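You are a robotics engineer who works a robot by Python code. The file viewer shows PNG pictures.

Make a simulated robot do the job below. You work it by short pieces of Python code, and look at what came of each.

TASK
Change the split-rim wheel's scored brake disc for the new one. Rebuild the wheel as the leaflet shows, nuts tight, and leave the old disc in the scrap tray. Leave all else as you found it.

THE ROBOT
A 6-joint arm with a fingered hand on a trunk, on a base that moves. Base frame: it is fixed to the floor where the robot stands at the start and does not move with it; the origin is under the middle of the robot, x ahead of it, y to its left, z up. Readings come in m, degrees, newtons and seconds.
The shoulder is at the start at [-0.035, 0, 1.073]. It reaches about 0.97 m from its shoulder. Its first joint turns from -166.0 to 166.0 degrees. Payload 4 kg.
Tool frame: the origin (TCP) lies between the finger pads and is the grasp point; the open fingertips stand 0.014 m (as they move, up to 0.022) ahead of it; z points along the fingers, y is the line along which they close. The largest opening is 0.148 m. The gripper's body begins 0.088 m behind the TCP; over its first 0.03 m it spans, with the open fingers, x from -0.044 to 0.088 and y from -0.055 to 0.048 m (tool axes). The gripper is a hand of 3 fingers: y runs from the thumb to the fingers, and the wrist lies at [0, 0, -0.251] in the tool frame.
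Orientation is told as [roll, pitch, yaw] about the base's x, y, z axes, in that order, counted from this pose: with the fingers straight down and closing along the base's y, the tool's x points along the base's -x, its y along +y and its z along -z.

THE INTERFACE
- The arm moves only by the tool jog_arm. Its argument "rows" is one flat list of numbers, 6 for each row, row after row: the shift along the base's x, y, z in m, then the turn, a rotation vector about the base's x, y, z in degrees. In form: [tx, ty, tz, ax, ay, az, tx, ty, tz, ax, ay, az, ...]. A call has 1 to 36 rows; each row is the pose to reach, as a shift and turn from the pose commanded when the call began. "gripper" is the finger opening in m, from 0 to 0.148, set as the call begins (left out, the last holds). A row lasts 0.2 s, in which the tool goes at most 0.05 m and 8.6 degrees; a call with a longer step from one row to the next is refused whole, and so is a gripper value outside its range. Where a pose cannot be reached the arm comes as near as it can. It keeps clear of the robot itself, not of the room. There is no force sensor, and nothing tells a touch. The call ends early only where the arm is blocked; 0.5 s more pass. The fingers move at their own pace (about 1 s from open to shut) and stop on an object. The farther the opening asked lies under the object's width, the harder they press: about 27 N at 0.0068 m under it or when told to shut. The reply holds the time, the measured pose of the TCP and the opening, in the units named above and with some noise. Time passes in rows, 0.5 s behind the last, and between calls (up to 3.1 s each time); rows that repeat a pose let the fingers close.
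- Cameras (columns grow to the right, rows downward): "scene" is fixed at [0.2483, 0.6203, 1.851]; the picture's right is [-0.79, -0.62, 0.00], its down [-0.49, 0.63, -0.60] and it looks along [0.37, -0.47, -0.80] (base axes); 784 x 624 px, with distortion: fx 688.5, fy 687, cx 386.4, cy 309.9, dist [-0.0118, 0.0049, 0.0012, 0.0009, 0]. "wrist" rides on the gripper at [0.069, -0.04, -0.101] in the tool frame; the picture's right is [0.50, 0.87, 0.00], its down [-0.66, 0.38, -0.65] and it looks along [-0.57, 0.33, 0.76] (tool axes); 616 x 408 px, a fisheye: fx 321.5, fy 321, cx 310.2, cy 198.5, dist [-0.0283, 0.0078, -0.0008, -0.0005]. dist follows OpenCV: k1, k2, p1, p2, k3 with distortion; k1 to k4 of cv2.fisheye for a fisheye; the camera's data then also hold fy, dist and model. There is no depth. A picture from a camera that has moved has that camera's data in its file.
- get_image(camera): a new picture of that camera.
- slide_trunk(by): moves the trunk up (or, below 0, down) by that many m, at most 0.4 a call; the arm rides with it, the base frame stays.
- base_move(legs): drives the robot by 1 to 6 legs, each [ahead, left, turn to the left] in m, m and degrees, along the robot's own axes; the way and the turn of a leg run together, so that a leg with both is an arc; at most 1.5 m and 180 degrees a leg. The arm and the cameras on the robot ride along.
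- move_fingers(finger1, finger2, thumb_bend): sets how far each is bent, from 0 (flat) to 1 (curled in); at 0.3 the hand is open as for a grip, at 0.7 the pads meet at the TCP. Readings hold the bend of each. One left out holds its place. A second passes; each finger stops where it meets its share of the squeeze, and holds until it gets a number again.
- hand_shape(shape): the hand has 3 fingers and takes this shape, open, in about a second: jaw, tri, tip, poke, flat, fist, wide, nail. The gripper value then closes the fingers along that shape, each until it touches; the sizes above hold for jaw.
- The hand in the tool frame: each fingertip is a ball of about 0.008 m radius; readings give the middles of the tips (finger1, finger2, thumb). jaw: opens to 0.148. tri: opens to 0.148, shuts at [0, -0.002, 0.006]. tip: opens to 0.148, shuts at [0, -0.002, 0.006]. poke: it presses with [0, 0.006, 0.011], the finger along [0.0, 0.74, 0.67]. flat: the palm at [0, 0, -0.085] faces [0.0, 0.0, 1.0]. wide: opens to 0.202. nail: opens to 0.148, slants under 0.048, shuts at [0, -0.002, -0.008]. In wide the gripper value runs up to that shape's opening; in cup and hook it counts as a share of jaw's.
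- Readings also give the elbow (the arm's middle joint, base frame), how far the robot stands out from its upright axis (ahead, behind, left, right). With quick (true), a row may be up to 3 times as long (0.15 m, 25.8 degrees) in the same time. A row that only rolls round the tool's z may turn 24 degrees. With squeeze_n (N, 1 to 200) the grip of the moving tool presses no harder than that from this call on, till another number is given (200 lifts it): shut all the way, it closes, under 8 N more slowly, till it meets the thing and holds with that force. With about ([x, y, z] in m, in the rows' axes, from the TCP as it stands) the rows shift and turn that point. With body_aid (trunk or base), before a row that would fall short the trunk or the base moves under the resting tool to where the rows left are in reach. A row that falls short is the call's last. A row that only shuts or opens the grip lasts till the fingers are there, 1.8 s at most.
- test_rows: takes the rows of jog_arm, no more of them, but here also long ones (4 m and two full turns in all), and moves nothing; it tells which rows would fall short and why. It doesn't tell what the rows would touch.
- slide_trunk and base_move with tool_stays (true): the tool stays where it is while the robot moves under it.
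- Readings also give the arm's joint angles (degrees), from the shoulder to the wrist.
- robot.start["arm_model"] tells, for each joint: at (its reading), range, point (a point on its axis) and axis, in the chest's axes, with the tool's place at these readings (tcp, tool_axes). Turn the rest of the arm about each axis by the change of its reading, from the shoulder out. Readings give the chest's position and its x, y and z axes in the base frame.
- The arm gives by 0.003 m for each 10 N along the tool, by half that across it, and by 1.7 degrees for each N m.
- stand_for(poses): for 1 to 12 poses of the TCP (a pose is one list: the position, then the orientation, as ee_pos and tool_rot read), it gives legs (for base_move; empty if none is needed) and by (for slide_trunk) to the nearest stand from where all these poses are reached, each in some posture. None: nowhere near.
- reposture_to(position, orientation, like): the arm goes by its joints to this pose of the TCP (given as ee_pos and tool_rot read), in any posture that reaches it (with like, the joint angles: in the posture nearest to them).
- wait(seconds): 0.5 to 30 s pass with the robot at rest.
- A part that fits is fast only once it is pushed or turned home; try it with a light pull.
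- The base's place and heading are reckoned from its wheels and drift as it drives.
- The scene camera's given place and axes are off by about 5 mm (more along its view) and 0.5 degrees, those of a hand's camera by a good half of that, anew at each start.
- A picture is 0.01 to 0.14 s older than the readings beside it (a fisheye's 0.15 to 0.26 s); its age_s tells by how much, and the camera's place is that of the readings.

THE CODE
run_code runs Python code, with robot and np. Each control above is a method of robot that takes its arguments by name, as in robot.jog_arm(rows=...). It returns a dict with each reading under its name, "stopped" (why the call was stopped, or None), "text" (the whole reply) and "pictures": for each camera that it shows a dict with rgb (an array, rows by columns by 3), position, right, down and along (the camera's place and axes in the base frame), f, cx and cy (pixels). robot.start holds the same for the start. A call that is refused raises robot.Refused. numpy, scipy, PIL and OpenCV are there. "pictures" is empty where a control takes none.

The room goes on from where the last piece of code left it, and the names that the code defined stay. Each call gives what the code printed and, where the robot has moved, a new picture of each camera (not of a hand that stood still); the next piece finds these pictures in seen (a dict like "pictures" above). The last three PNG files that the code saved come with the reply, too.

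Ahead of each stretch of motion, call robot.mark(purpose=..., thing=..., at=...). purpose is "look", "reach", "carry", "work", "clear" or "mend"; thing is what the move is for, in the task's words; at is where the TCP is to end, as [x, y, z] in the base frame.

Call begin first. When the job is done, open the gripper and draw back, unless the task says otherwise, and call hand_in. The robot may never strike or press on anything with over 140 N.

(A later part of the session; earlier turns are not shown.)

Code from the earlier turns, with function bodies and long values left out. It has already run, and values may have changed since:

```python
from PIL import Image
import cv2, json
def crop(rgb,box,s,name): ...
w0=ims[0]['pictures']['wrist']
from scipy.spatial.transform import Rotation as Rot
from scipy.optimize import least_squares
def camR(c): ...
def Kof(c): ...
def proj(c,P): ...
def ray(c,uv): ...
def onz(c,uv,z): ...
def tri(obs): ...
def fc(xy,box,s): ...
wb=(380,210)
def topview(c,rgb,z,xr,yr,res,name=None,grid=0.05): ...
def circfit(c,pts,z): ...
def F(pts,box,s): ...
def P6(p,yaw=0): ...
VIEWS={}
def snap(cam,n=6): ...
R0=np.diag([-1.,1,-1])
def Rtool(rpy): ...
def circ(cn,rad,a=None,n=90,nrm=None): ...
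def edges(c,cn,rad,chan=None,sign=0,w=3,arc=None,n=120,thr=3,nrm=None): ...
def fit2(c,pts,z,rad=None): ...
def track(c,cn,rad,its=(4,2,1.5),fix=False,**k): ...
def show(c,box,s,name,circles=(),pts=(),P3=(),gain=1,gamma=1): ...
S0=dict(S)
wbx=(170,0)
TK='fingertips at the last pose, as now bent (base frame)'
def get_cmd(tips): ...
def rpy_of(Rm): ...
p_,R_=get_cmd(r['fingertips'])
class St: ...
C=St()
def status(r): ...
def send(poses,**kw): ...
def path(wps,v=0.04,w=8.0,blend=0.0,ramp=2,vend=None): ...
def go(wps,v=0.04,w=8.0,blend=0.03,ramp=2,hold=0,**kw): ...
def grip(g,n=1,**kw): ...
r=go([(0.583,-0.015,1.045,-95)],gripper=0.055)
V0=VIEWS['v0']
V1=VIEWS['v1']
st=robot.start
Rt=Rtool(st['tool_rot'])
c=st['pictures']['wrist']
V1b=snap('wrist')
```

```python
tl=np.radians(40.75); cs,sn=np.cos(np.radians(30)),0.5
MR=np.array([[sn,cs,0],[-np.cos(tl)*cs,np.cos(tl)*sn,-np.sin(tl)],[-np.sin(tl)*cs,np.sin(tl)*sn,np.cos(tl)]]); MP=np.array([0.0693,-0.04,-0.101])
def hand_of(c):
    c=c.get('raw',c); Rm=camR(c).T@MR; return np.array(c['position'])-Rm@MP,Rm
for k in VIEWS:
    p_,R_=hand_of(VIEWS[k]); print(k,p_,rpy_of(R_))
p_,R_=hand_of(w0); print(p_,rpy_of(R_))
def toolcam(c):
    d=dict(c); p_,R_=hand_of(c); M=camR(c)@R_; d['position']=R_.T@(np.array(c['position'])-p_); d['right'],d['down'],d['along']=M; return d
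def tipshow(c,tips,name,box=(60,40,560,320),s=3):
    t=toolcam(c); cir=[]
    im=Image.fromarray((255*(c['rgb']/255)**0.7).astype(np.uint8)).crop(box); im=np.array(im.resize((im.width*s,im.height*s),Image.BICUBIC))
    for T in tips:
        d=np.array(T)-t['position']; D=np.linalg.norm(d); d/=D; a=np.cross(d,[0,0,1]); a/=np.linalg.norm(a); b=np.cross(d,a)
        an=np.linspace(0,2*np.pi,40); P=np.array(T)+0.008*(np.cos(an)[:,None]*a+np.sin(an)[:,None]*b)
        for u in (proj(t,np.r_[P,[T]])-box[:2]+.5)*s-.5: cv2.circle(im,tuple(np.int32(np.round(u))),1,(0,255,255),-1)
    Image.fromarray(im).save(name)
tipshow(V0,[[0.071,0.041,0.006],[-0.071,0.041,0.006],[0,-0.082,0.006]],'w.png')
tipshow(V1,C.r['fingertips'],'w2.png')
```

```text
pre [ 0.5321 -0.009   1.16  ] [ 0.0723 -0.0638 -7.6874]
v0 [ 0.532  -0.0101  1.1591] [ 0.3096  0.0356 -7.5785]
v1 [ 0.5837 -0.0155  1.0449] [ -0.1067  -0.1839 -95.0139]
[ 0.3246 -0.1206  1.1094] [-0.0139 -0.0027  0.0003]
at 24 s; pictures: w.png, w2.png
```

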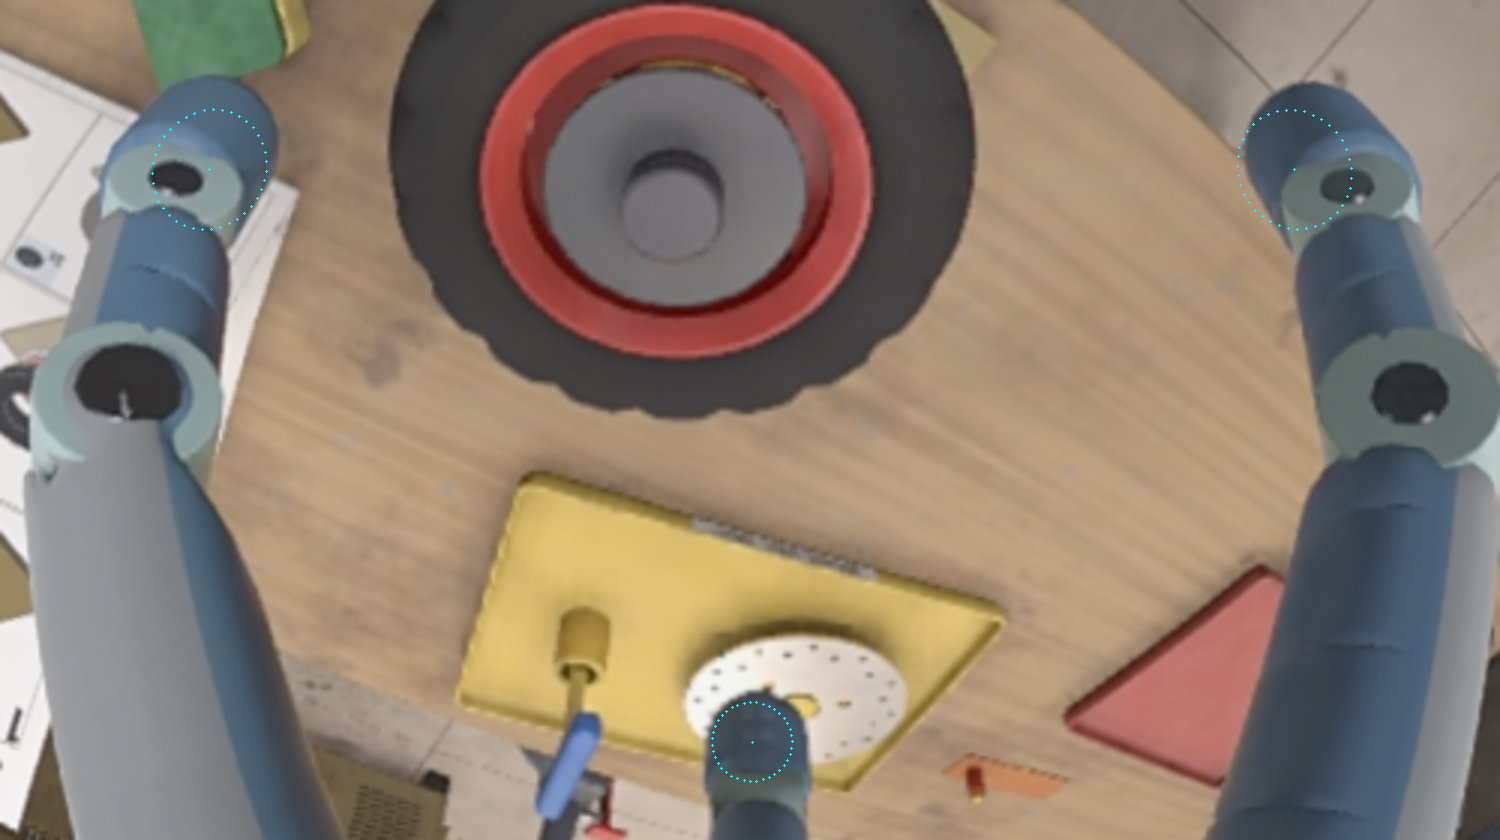

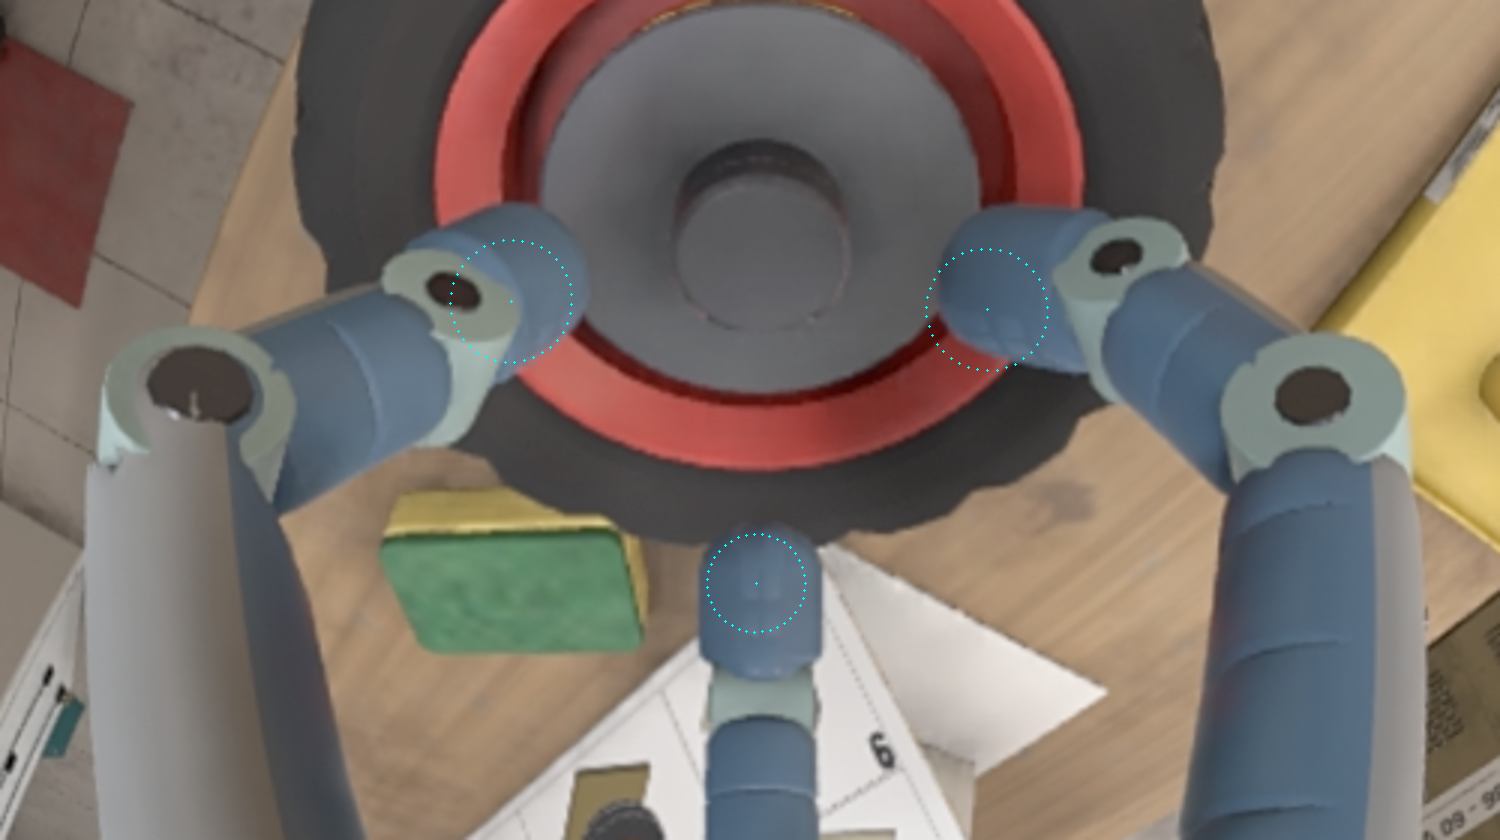

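```python
def zcyl(c,uv,cn,rad,far=False):
    d=ray(c,uv)[0]; o=np.array(c['position']); m=o[:2]-np.array(cn[:2]); a=d[:2]@d[:2]; b=2*m@d[:2]; cc=m@m-rad**2
    D=max(b*b-4*a*cc,0); t=(-b+(1 if far else -1)*np.sqrt(D))/(2*a); return (o+t*d)[2]
b=(190,0)
cn=(0.5845,-0.0143)
print('foot',zcyl(V1,fc((618,431),b,5),cn,0.0153),'top near',zcyl(V1,fc((620,503),b,5),cn,0.0153),'top far',zcyl(V1,fc((622,752),b,5),cn,0.0153,True))
print('cap edge near',zcyl(V1,fc((620,205),b,5),cn,0.042),'far',zcyl(V1,fc((620,856),b,5),cn,0.042,True),'ring near',zcyl(V1,fc((620,186),b,5),cn,0.042))
print('well near',zcyl(V1,fc((620,108),b,5),cn,0.051),'far',zcyl(V1,fc((620,877),b,5),cn,0.051,True))
cn=(0.583,-0.015)
print('foot',zcyl(V0,fc((688,536),wbx,6),cn,0.0153),'top near',zcyl(V0,fc((686,578),wbx,6),cn,0.0153))
cs_=(0.5845,-0.026)
print('S foot',zcyl(S0,fc((535,470),wb,6),cs_,0.0153),'top',zcyl(S0,fc((537,433),wb,6),cs_,0.0153))
```

```text
foot 0.9758170032977608 top near 0.996622984206456 top far 0.9953494111268649
cap edge near 0.9767775336919722 far 0.9781183679911758 ring near 0.9665560525191021
well near 0.9652972740175567 far 0.9705659081511389
foot 0.9756103081714598 top near 0.9930438440835673
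S foot 0.9773645284504725 top 0.9931635667135045
at 24 s; pictures: none, as the robot has not moved
```

```python
def status(r):
    c=robot.get_image(camera='wrist')['pictures']['wrist']; hp,hR=hand_of(c); C.hp=hp; C.hR=hR
    dr=(rpy_of(hR)-C.rpy+180)%360-180
    print('t %.1f cmd'%r['time_s'],C.p.round(4),C.rpy.round(1),'| cam err mm',((hp-C.p)*1e3).round(1),'deg',dr.round(2),'rd',((np.array(r['ee_pos'])-C.p)*1e3).round(1),'| w',r['gripper_width'],r['bend'],'j7',r['joint angles'][6],r['stopped'] or '')
r=go([(0.583,-0.016,0.9945,-95)],v=0.025)
VIEWS['v2']=snap('wrist')
r=grip(0.0,squeeze_n=25); print(r['fingertips'])
VIEWS['v3']=snap('wrist')
robot.mark(purpose='work',thing='hub cap',at=[0.583,-0.016,1.005])
r=go([(0.583,-0.016,1.005,-95)],v=0.005); print(r['fingertips'])
VIEWS['v4']=snap('wrist')
```

```text
t 25.1 cmd [ 0.583  -0.016   0.9945] [  0.   0. -95.] | cam err mm [ 0.5 -1.2  4.1] deg [ 0.17 -0.17  0.04] rd [-0.2  0.4  3.9] | w 0.0561 [0.56, 0.55, 0.55] j7 -27.5 
t 25.8 cmd [ 0.583  -0.016   0.9945] [  0.   0. -95.] | cam err mm [ 1.2 -2.2  4.1] deg [ 0.41 -0.2   0.12] rd [ 1.3 -0.5  3.8] | w 0.0433 [0.56, 0.56, 0.59] j7 -27.5 
[[0.0283, 0.0161, 0.0063], [-0.0291, 0.0165, 0.0075], [0.0002, -0.0274, 0.0059]]
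t 27.5 cmd [ 0.583 -0.016  1.005] [  0.   0. -95.] | cam err mm [ 2.5  0.1 -1.1] deg [-0.08 -0.03  0.1 ] rd [ 0.9 -0.9 -1.4] | w 0.0306 [0.63, 0.65, 0.61] j7 -27.2 
[[0.0189, 0.0115, 0.0049], [-0.0155, 0.0078, 0.005], [-0.0003, -0.0223, 0.0052]]
at 27 s; pictures: scene, wrist
```

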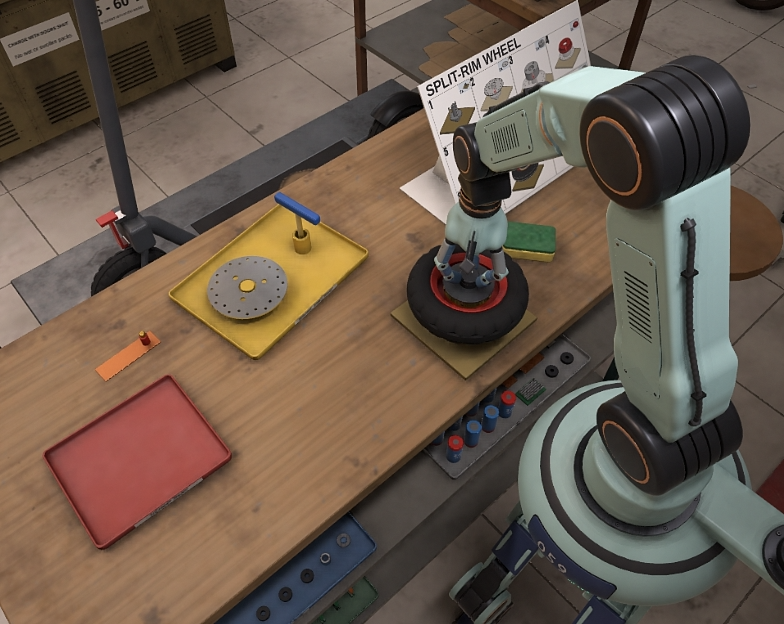

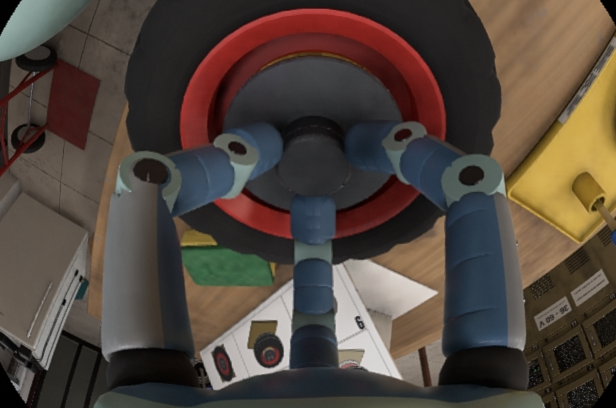

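```python
for k in ('v2','v4'):
    c=VIEWS[k]
    show(c,(170,0,460,260),4,k+'.png',circles=[((0.5845,-0.0143,0.977),0.063),((0.5845,-0.0143,0.994),0.015),((0.5845,-0.0143,0.977),0.042)],gamma=0.6)
    for z in (0.977,0.982):
        pv,cn,rad,md,n=track(c,[0.584,-0.015,z],0.063,its=(7,3,1.5),chan=(1,0,0),sign=-1,thr=8); print('rim',cn,round(rad,5),round(md,5),n)
s1=snap('scene'); show(s1,(410,200,530,330),8,'s.png',gamma=0.7)
```

```text
rim [ 0.5852 -0.0168  0.977 ] 0.06512 4e-05 95
rim [ 0.5837 -0.0138  0.982 ] 0.06246 4e-05 95
rim [ 0.5858 -0.0139  0.977 ] 0.06407 6e-05 95
rim [ 0.5845 -0.0112  0.982 ] 0.06156 6e-05 95
at 27 s; pictures: v2.png, v4.png, s.png
```

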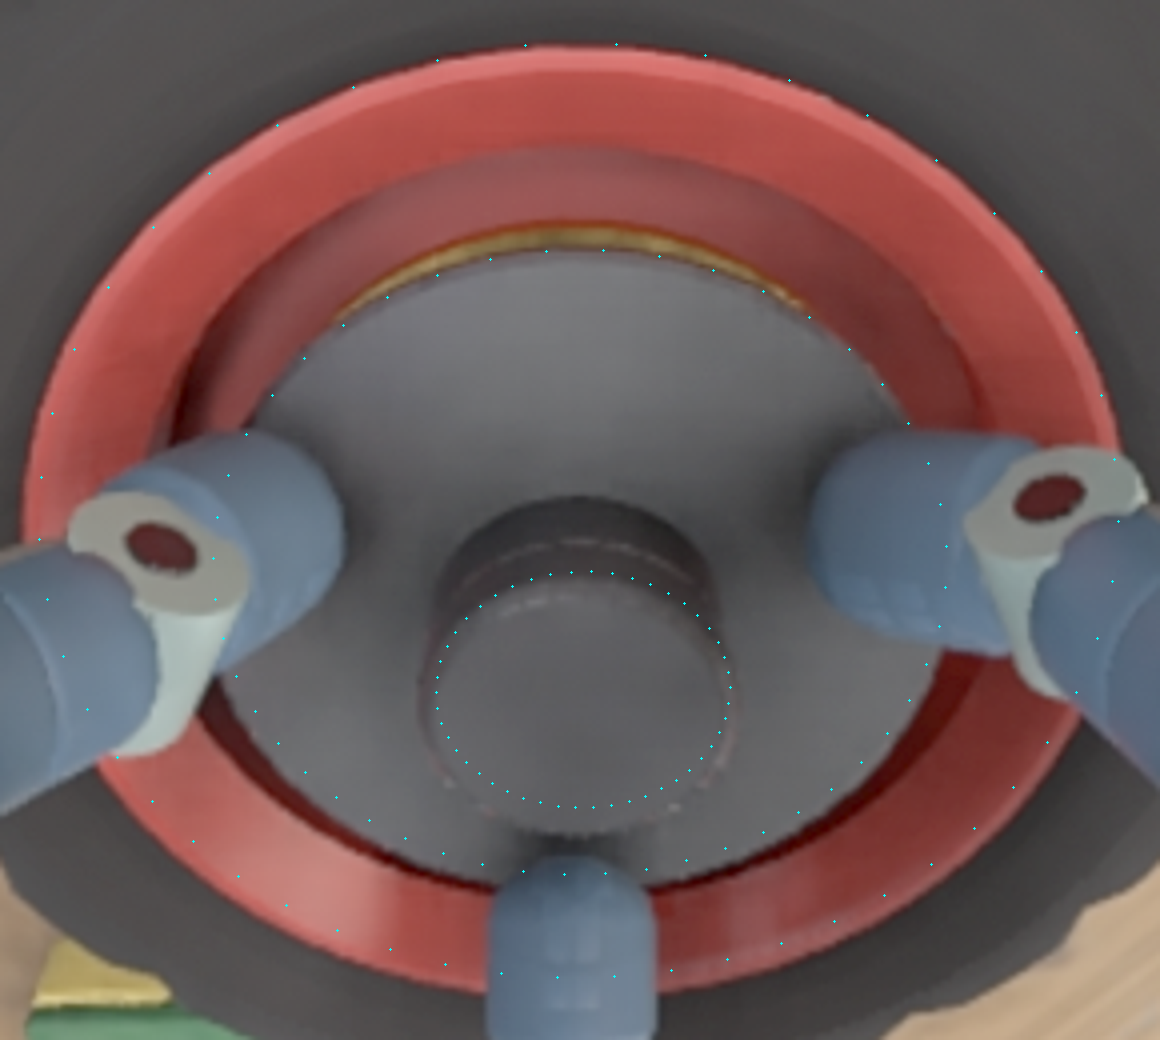

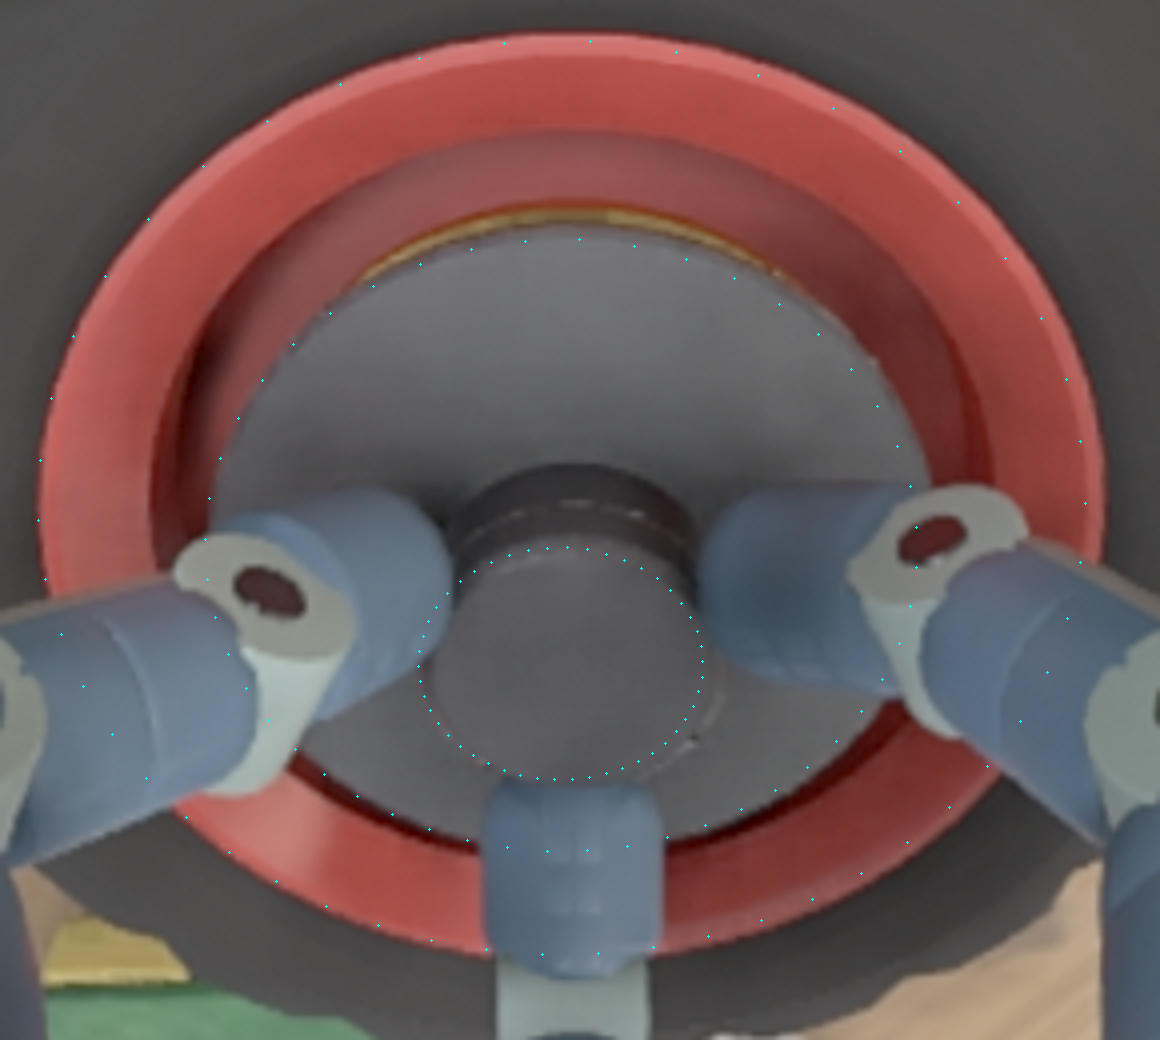

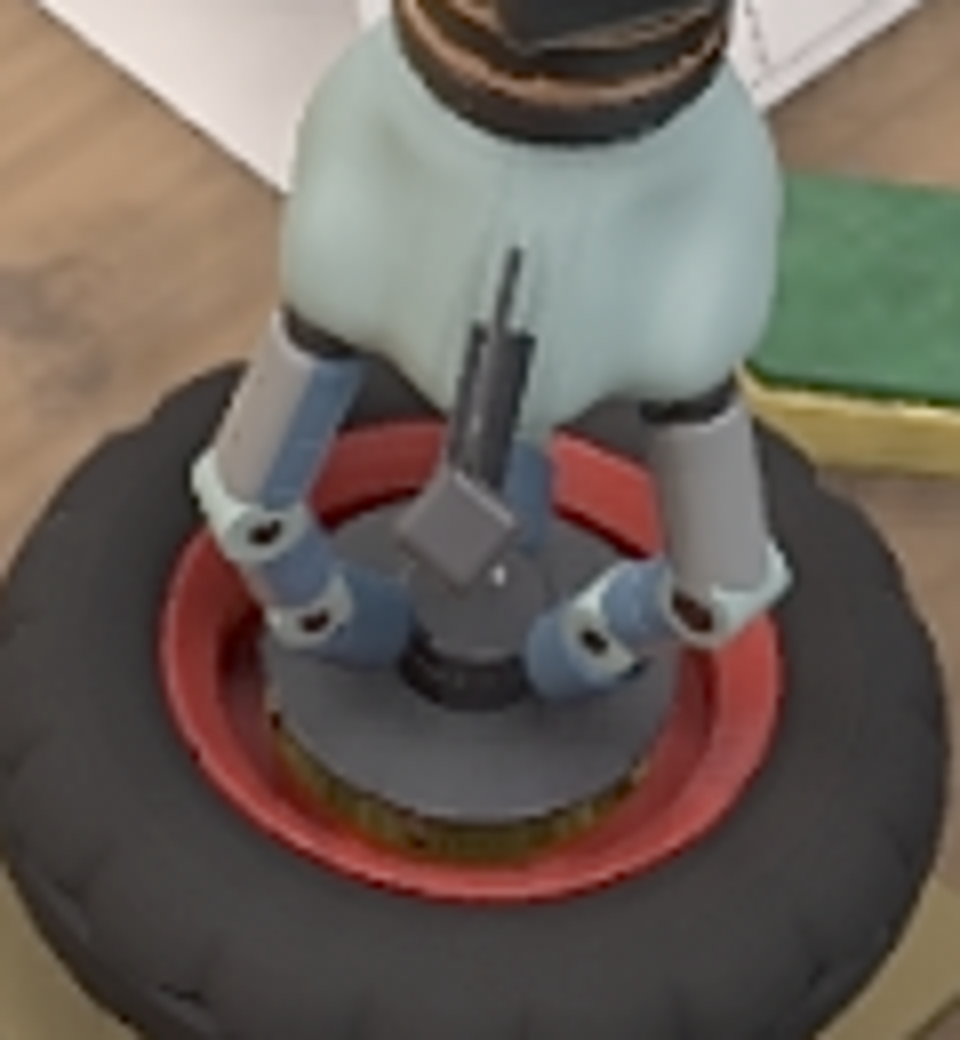

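```python
CAL=np.zeros(6)   # camera mount correction: shift (tool axes), rotvec (camera axes)
def camat(c,p,rpy,cal=None):
    cal=CAL if cal is None else cal
    Rm=Rtool(rpy) if np.ndim(rpy)==1 else rpy
    d=dict(c); d['raw']=c.get('raw',c); d['position']=np.array(p)+Rm@(MP+cal[:3]); M=Rot.from_rotvec(cal[3:]).as_matrix()@MR@Rm.T
    d['right'],d['down'],d['along']=M; return d
cm={'v0':((0.5297,-0.01,1.1598),(0.21,0.12,-7.75)),'v1':((0.583,-0.015,1.045),(0,0,-95)),'v2':((0.583,-0.016,0.9945),(0,0,-95)),'v3':((0.583,-0.016,0.9945),(0,0,-95)),'v4':((0.583,-0.016,1.005),(0,0,-95))}
VIEWS['v4b']=snap('wrist'); cm['v4b']=cm['v4']
for k,(p,o) in cm.items():
    c=VIEWS[k]; c['cmd']=(np.array(p),np.array(o,float))
    pv,cn,rad,md,n=track(c,[0.584,-0.015,0.977],0.064,its=(7,3,1.5),chan=(1,0,0),sign=-1,thr=8); c['rim']=pv
    d=camat(c,p,o)
    f=lambda x:np.linalg.norm(onz(d,pv,x[2])[:,:2]-x[:2],axis=1)-0.063
    q=least_squares(f,[0.584,-0.015,0.977],loss='cauchy',f_scale=1e-4); print(k,'rim as seen from commanded pose',q.x,np.median(abs(q.fun)).round(6),' cam-derived err',((hand_of(c)[0]-p)*1e3).round(1))
```

```text
v0 rim as seen from commanded pose [ 0.5807 -0.0152  0.9778] 9.1e-05  cam-derived err [ 2.3 -0.1 -0.7]
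v1 rim as seen from commanded pose [ 0.5838 -0.0134  0.9787] 8.5e-05  cam-derived err [ 0.7 -0.5 -0.1]
v2 rim as seen from commanded pose [ 0.5834 -0.0132  0.9767] 6.7e-05  cam-derived err [ 0.5 -1.2  4.1]
v3 rim as seen from commanded pose [ 0.5825 -0.0131  0.9758] 0.000129  cam-derived err [ 1.3 -2.4  4.1]
v4 rim as seen from commanded pose [ 0.5829 -0.0128  0.9803] 5e-05  cam-derived err [ 2.5  0.1 -1.1]
v4b rim as seen from commanded pose [ 0.5829 -0.0128  0.9803] 5e-05  cam-derived err [ 2.5  0.1 -1.1]
at 27 s; pictures: none, as the robot has not moved
```

```python
def W(name=None,n=6):
    c=snap('wrist',n); d=camat(c,C.p,C.rpy); d['cmd']=(C.p.copy(),C.rpy.copy()); d['r']=C.r
    if name: VIEWS[name]=d
    return d
RIMC=np.array([0.5835,-0.0133,0.9787])
def rimloc(d):
    pv,cn,rad,md,n=track(d,RIMC,0.063,its=(9,4,1.5),chan=(1,0,0),sign=-1,thr=8); d['rim']=pv
    f=lambda x:np.linalg.norm(onz(d,pv,x[2])[:,:2]-x[:2],axis=1)-0.063
    q=least_squares(f,RIMC,loss='cauchy',f_scale=1e-4); print('rim seen',q.x,'hand off (mm)',((RIMC-q.x)*1e3).round(1),'res',np.median(abs(q.fun)).round(5),n); return q.x
r=go([(0.583,-0.016,1.012,-95)],v=0.004); print(r['fingertips'])
```

```text
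t 28.6 cmd [ 0.583 -0.016  1.012] [  0.   0. -95.] | cam err mm [ 2.2 -0.3 -0.3] deg [-0.1  -0.1   0.15] rd [ 0.6  0.1 -0.2] | w 0.0307 [0.63, 0.65, 0.61] j7 -26.9 
[[0.0189, 0.0115, 0.0049], [-0.0155, 0.0078, 0.005], [-0.0003, -0.0223, 0.0052]]
at 29 s; pictures: scene, wrist
```

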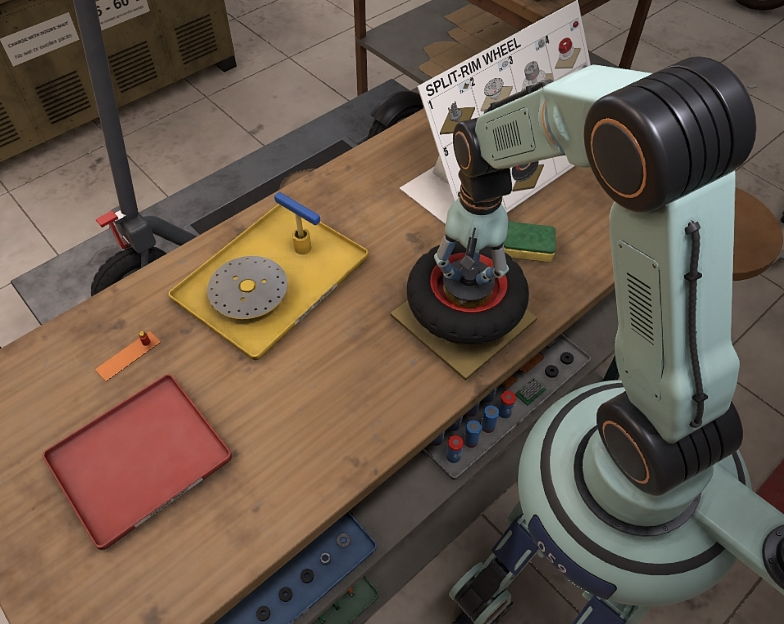

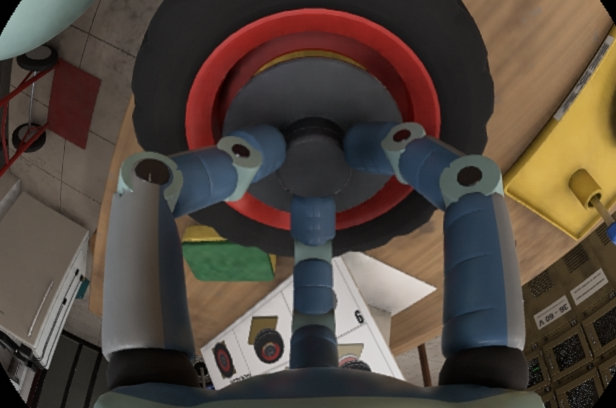

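```python
d=W('c1'); rimloc(d)
robot.mark(purpose='carry',thing='hub cap',at=[0.745,-0.08,0.92])
r=go([(0.583,-0.016,1.065,-95),(0.745,-0.08,1.065,-95),(0.745,-0.08,0.955,-95)],blend=0.035)
s1=snap('scene'); show(s1,(420,240,520,330),12,'s.png',gamma=0.8)
```

```text
rim seen [ 0.5832 -0.0137  0.98  ] hand off (mm) [ 0.3  0.4 -1.3] res 7e-05 92
t 30.9 cmd [ 0.745 -0.08   0.955] [  0.   0. -95.] | cam err mm [-1.  -2.3 -0. ] deg [-0.04 -0.17  0.13] rd [-0.7 -0.8 -0.2] | w 0.0311 [0.63, 0.65, 0.61] j7 -23.8
at 31 s; pictures: scene, wrist, s.png
```

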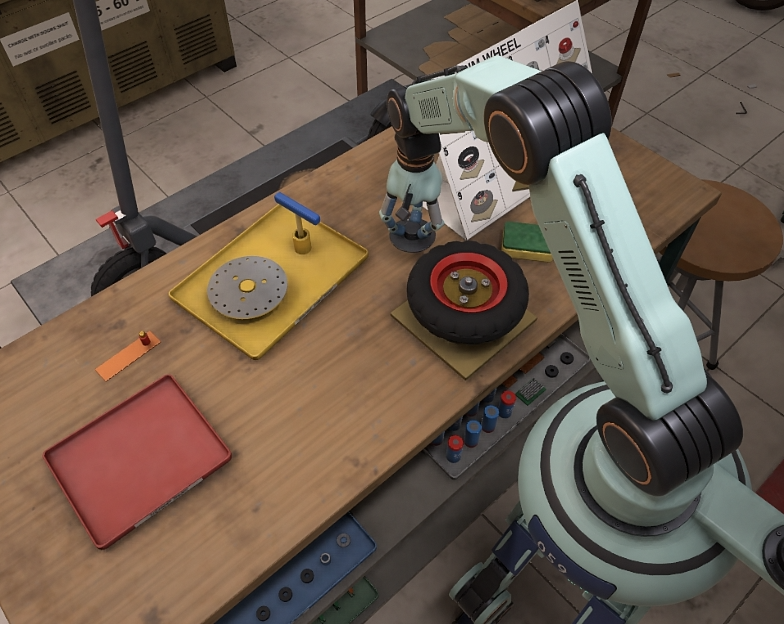

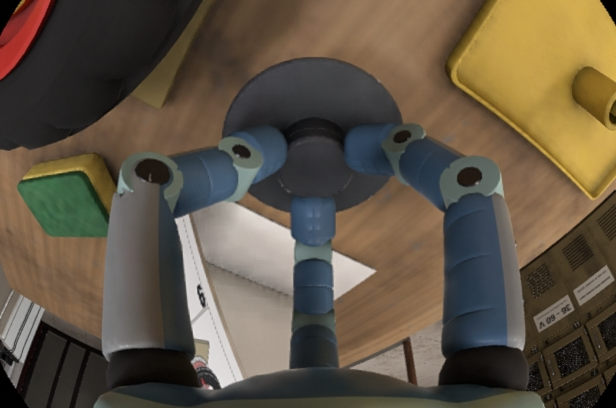

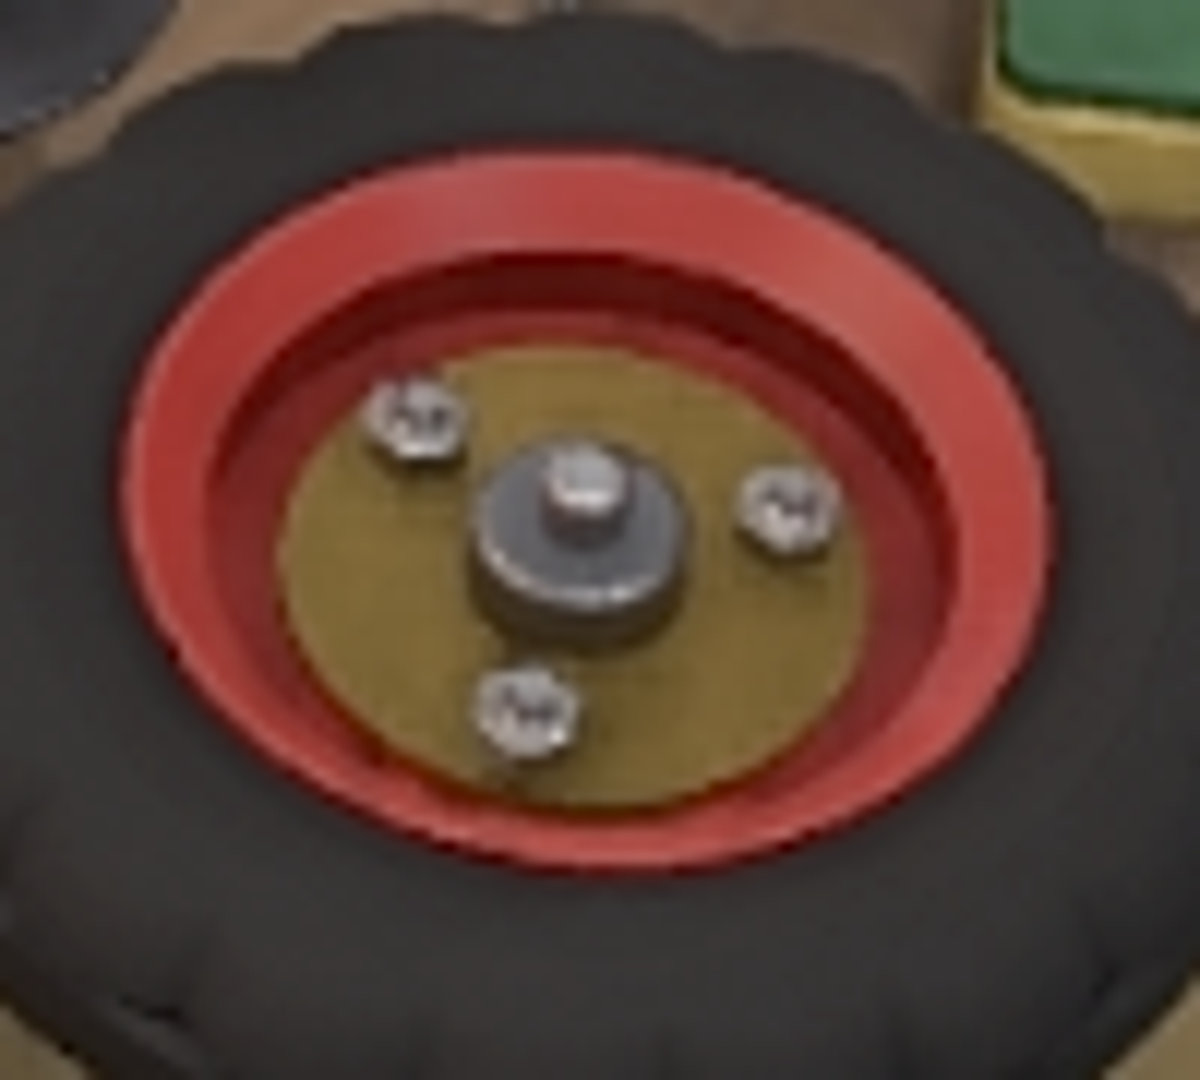

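```python
S1=s1
for k in ('v0','v1','v2','v3','v4'):
    c=VIEWS[k]; d=camat(c,*c['cmd']); VIEWS[k]=d
d=W('c2')
def tile(items,name,s=8,half=20,cols=4,gamma=0.8):
    ts=[]
    for c,uv in items:
        u0=np.int32(np.round(uv))-half
        im=Image.fromarray((255*(c['rgb']/255)**gamma).astype(np.uint8)).crop((u0[0],u0[1],u0[0]+2*half,u0[1]+2*half)).resize((2*half*s,2*half*s),Image.BICUBIC); im=np.array(im)
        q=(np.array(uv)-u0+.5)*s-.5; cv2.drawMarker(im,tuple(np.int32(np.round(q))),(255,0,255),0,11,1); ts.append(im)
    while len(ts)%cols: ts.append(ts[0]*0)
    Image.fromarray(np.vstack([np.hstack(ts[i:i+cols]) for i in range(0,len(ts),cols)])).save(name)
obs=[(VIEWS['v1'],(429,270.5)),(VIEWS['v4'],(437.5,294.5)),(VIEWS['c1'],(436.5,289)),(VIEWS['c2'],(376.5,271))]
print(tri(obs))
obs2=[(VIEWS['v1'],(334,221.5)),(VIEWS['v0'],(159.3,104))]
print(tri(obs2))
tile(obs+obs2,'t.png')
```

```text
(array([ 0.8734, -0.2078,  0.8761]), [array([1.7, 0.7]), array([-0.3, -1.8]), array([-0.4, -0.3]), array([-1.7,  2.1])])
(array([ 0.6858, -0.1742,  0.8736]), [array([-2., -2.]), array([-1. ,  2.2])])
at 31 s; pictures: t.png
```

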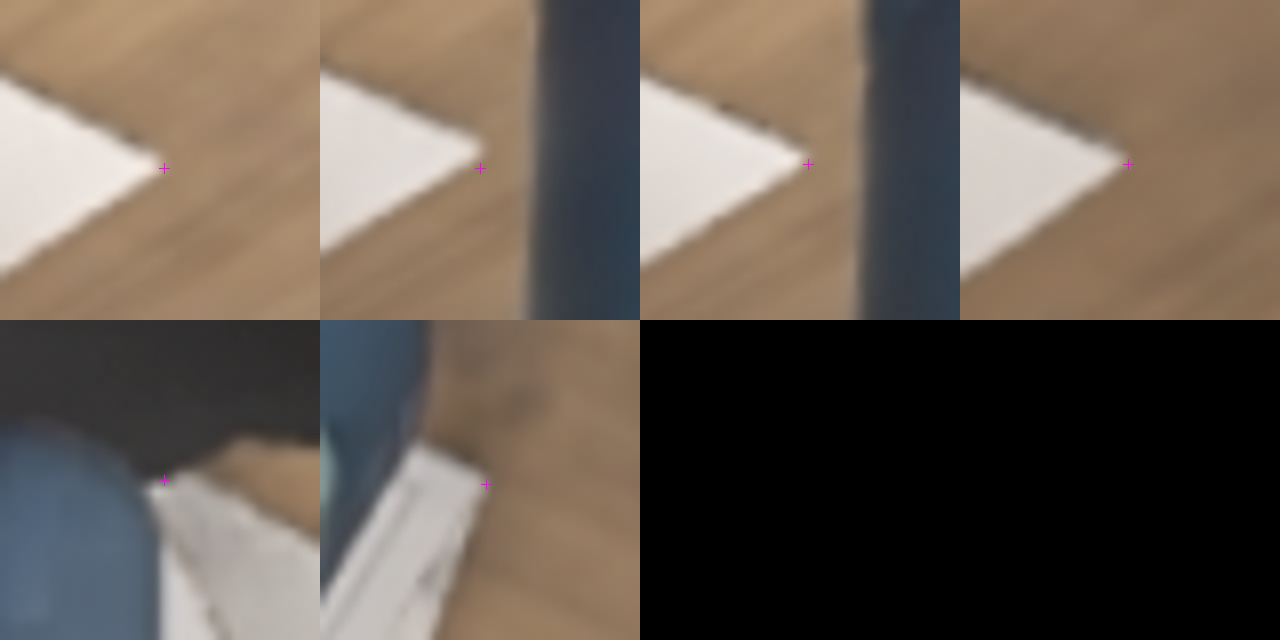

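```python
r=go([(0.745,-0.08,0.903,-95)],v=0.02,ramp=3); print(r['fingertips'])
```

```text
t 32.2 cmd [ 0.745 -0.08   0.903] [  0.   0. -95.] | cam err mm [ 0.3 -1.   1.1] deg [-0.01 -0.1   0.06] rd [ 0.1 -0.5  1.4] | w 0.031 [0.63, 0.65, 0.61] j7 -24.4 
[[0.0189, 0.0115, 0.0049], [-0.0161, 0.0087, 0.005], [0.0003, -0.0228, 0.0038]]
at 32 s; pictures: scene, wrist
```

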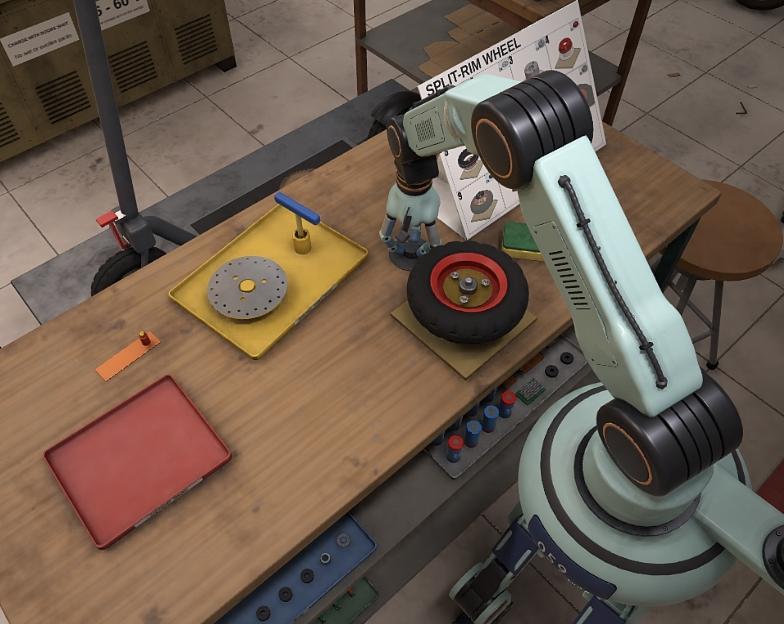

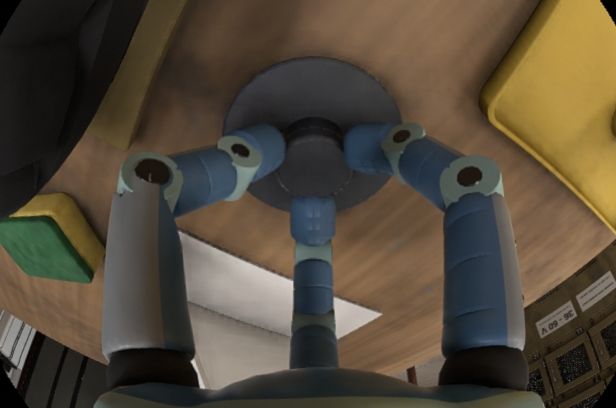

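```python
d=W('c3')
CAP=dict(park=(0.745,-0.08,0.904,-95),wheel=(0.583,-0.016,1.003,-95))
P,res=tri([(VIEWS['v0'],fc((322,472),(200,185),6)),(VIEWS['v1'],(577,182.5)),(VIEWS['c1'],(591.5,192))]); print(P,res)
def cyl_show(c,P,name,half=70,s=6,**k):
    u=proj(c,P)[0]; show(c,(u[0]-half,u[1]-half,u[0]+half,u[1]+half),s,name,**k)
robot.mark(purpose='clear',thing='hub cap',at=[0.745,-0.08,0.95])
r=grip(0.052)
robot.mark(purpose='reach',thing='socket wrench',at=[0.907,0.045,0.99])
r=go([(0.745,-0.08,0.99,-100),(0.80,-0.04,1.05,-130),(0.905,0.045,1.045,-182)],blend=0.04,gripper=0.07)
```

```text
[0.9232 0.04   0.9064] [array([0. , 0.9]), array([-0.4, -3.8]), array([-0.7,  3.3])]
t 33.3 cmd [ 0.745 -0.08   0.903] [  0.   0. -95.] | cam err mm [ 0.4 -0.6  0.9] deg [ 0.01 -0.16  0.02] rd [-0.5  0.2  0.4] | w 0.0517 [0.56, 0.56, 0.56] j7 -24.4 
t 36.6 cmd [0.905 0.045 1.045] [   0.    0. -182.] | cam err mm [ 0.2  2.2 -0.6] deg [-0.02  0.06  0.27] rd [-0.5  0.9 -0.4] | w 0.0696 [0.51, 0.51, 0.51] j7 82.1
at 37 s; pictures: scene, wrist
```

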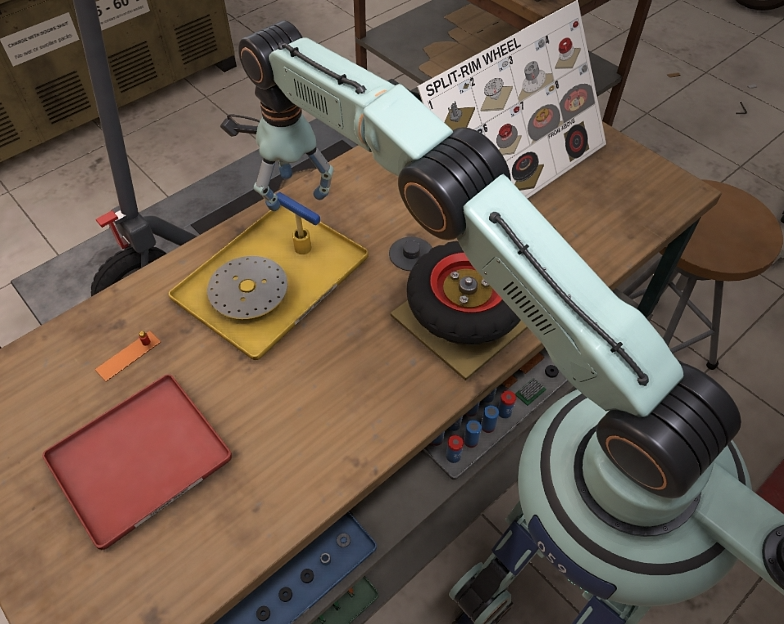

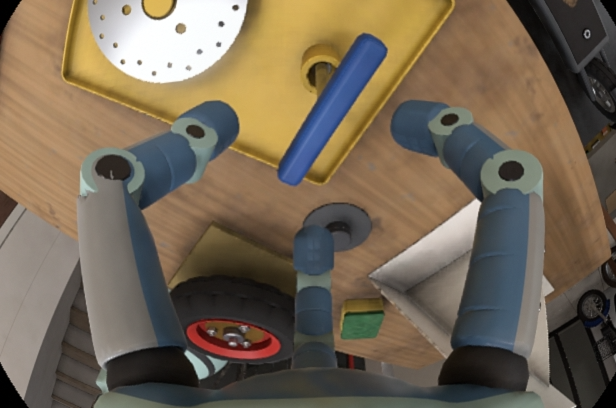

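```python
d=W('w1',8); S2=snap('scene',8)
show(d,(60,0,460,200),4,'a.png',gamma=0.9)
show(d,(150,190,450,390),5,'b.png',gamma=0.7)
show(VIEWS['v1'],(516,0,616,250),5,'c.png',gamma=0.9)
```

```text
at 37 s; pictures: a.png, b.png, c.png
```

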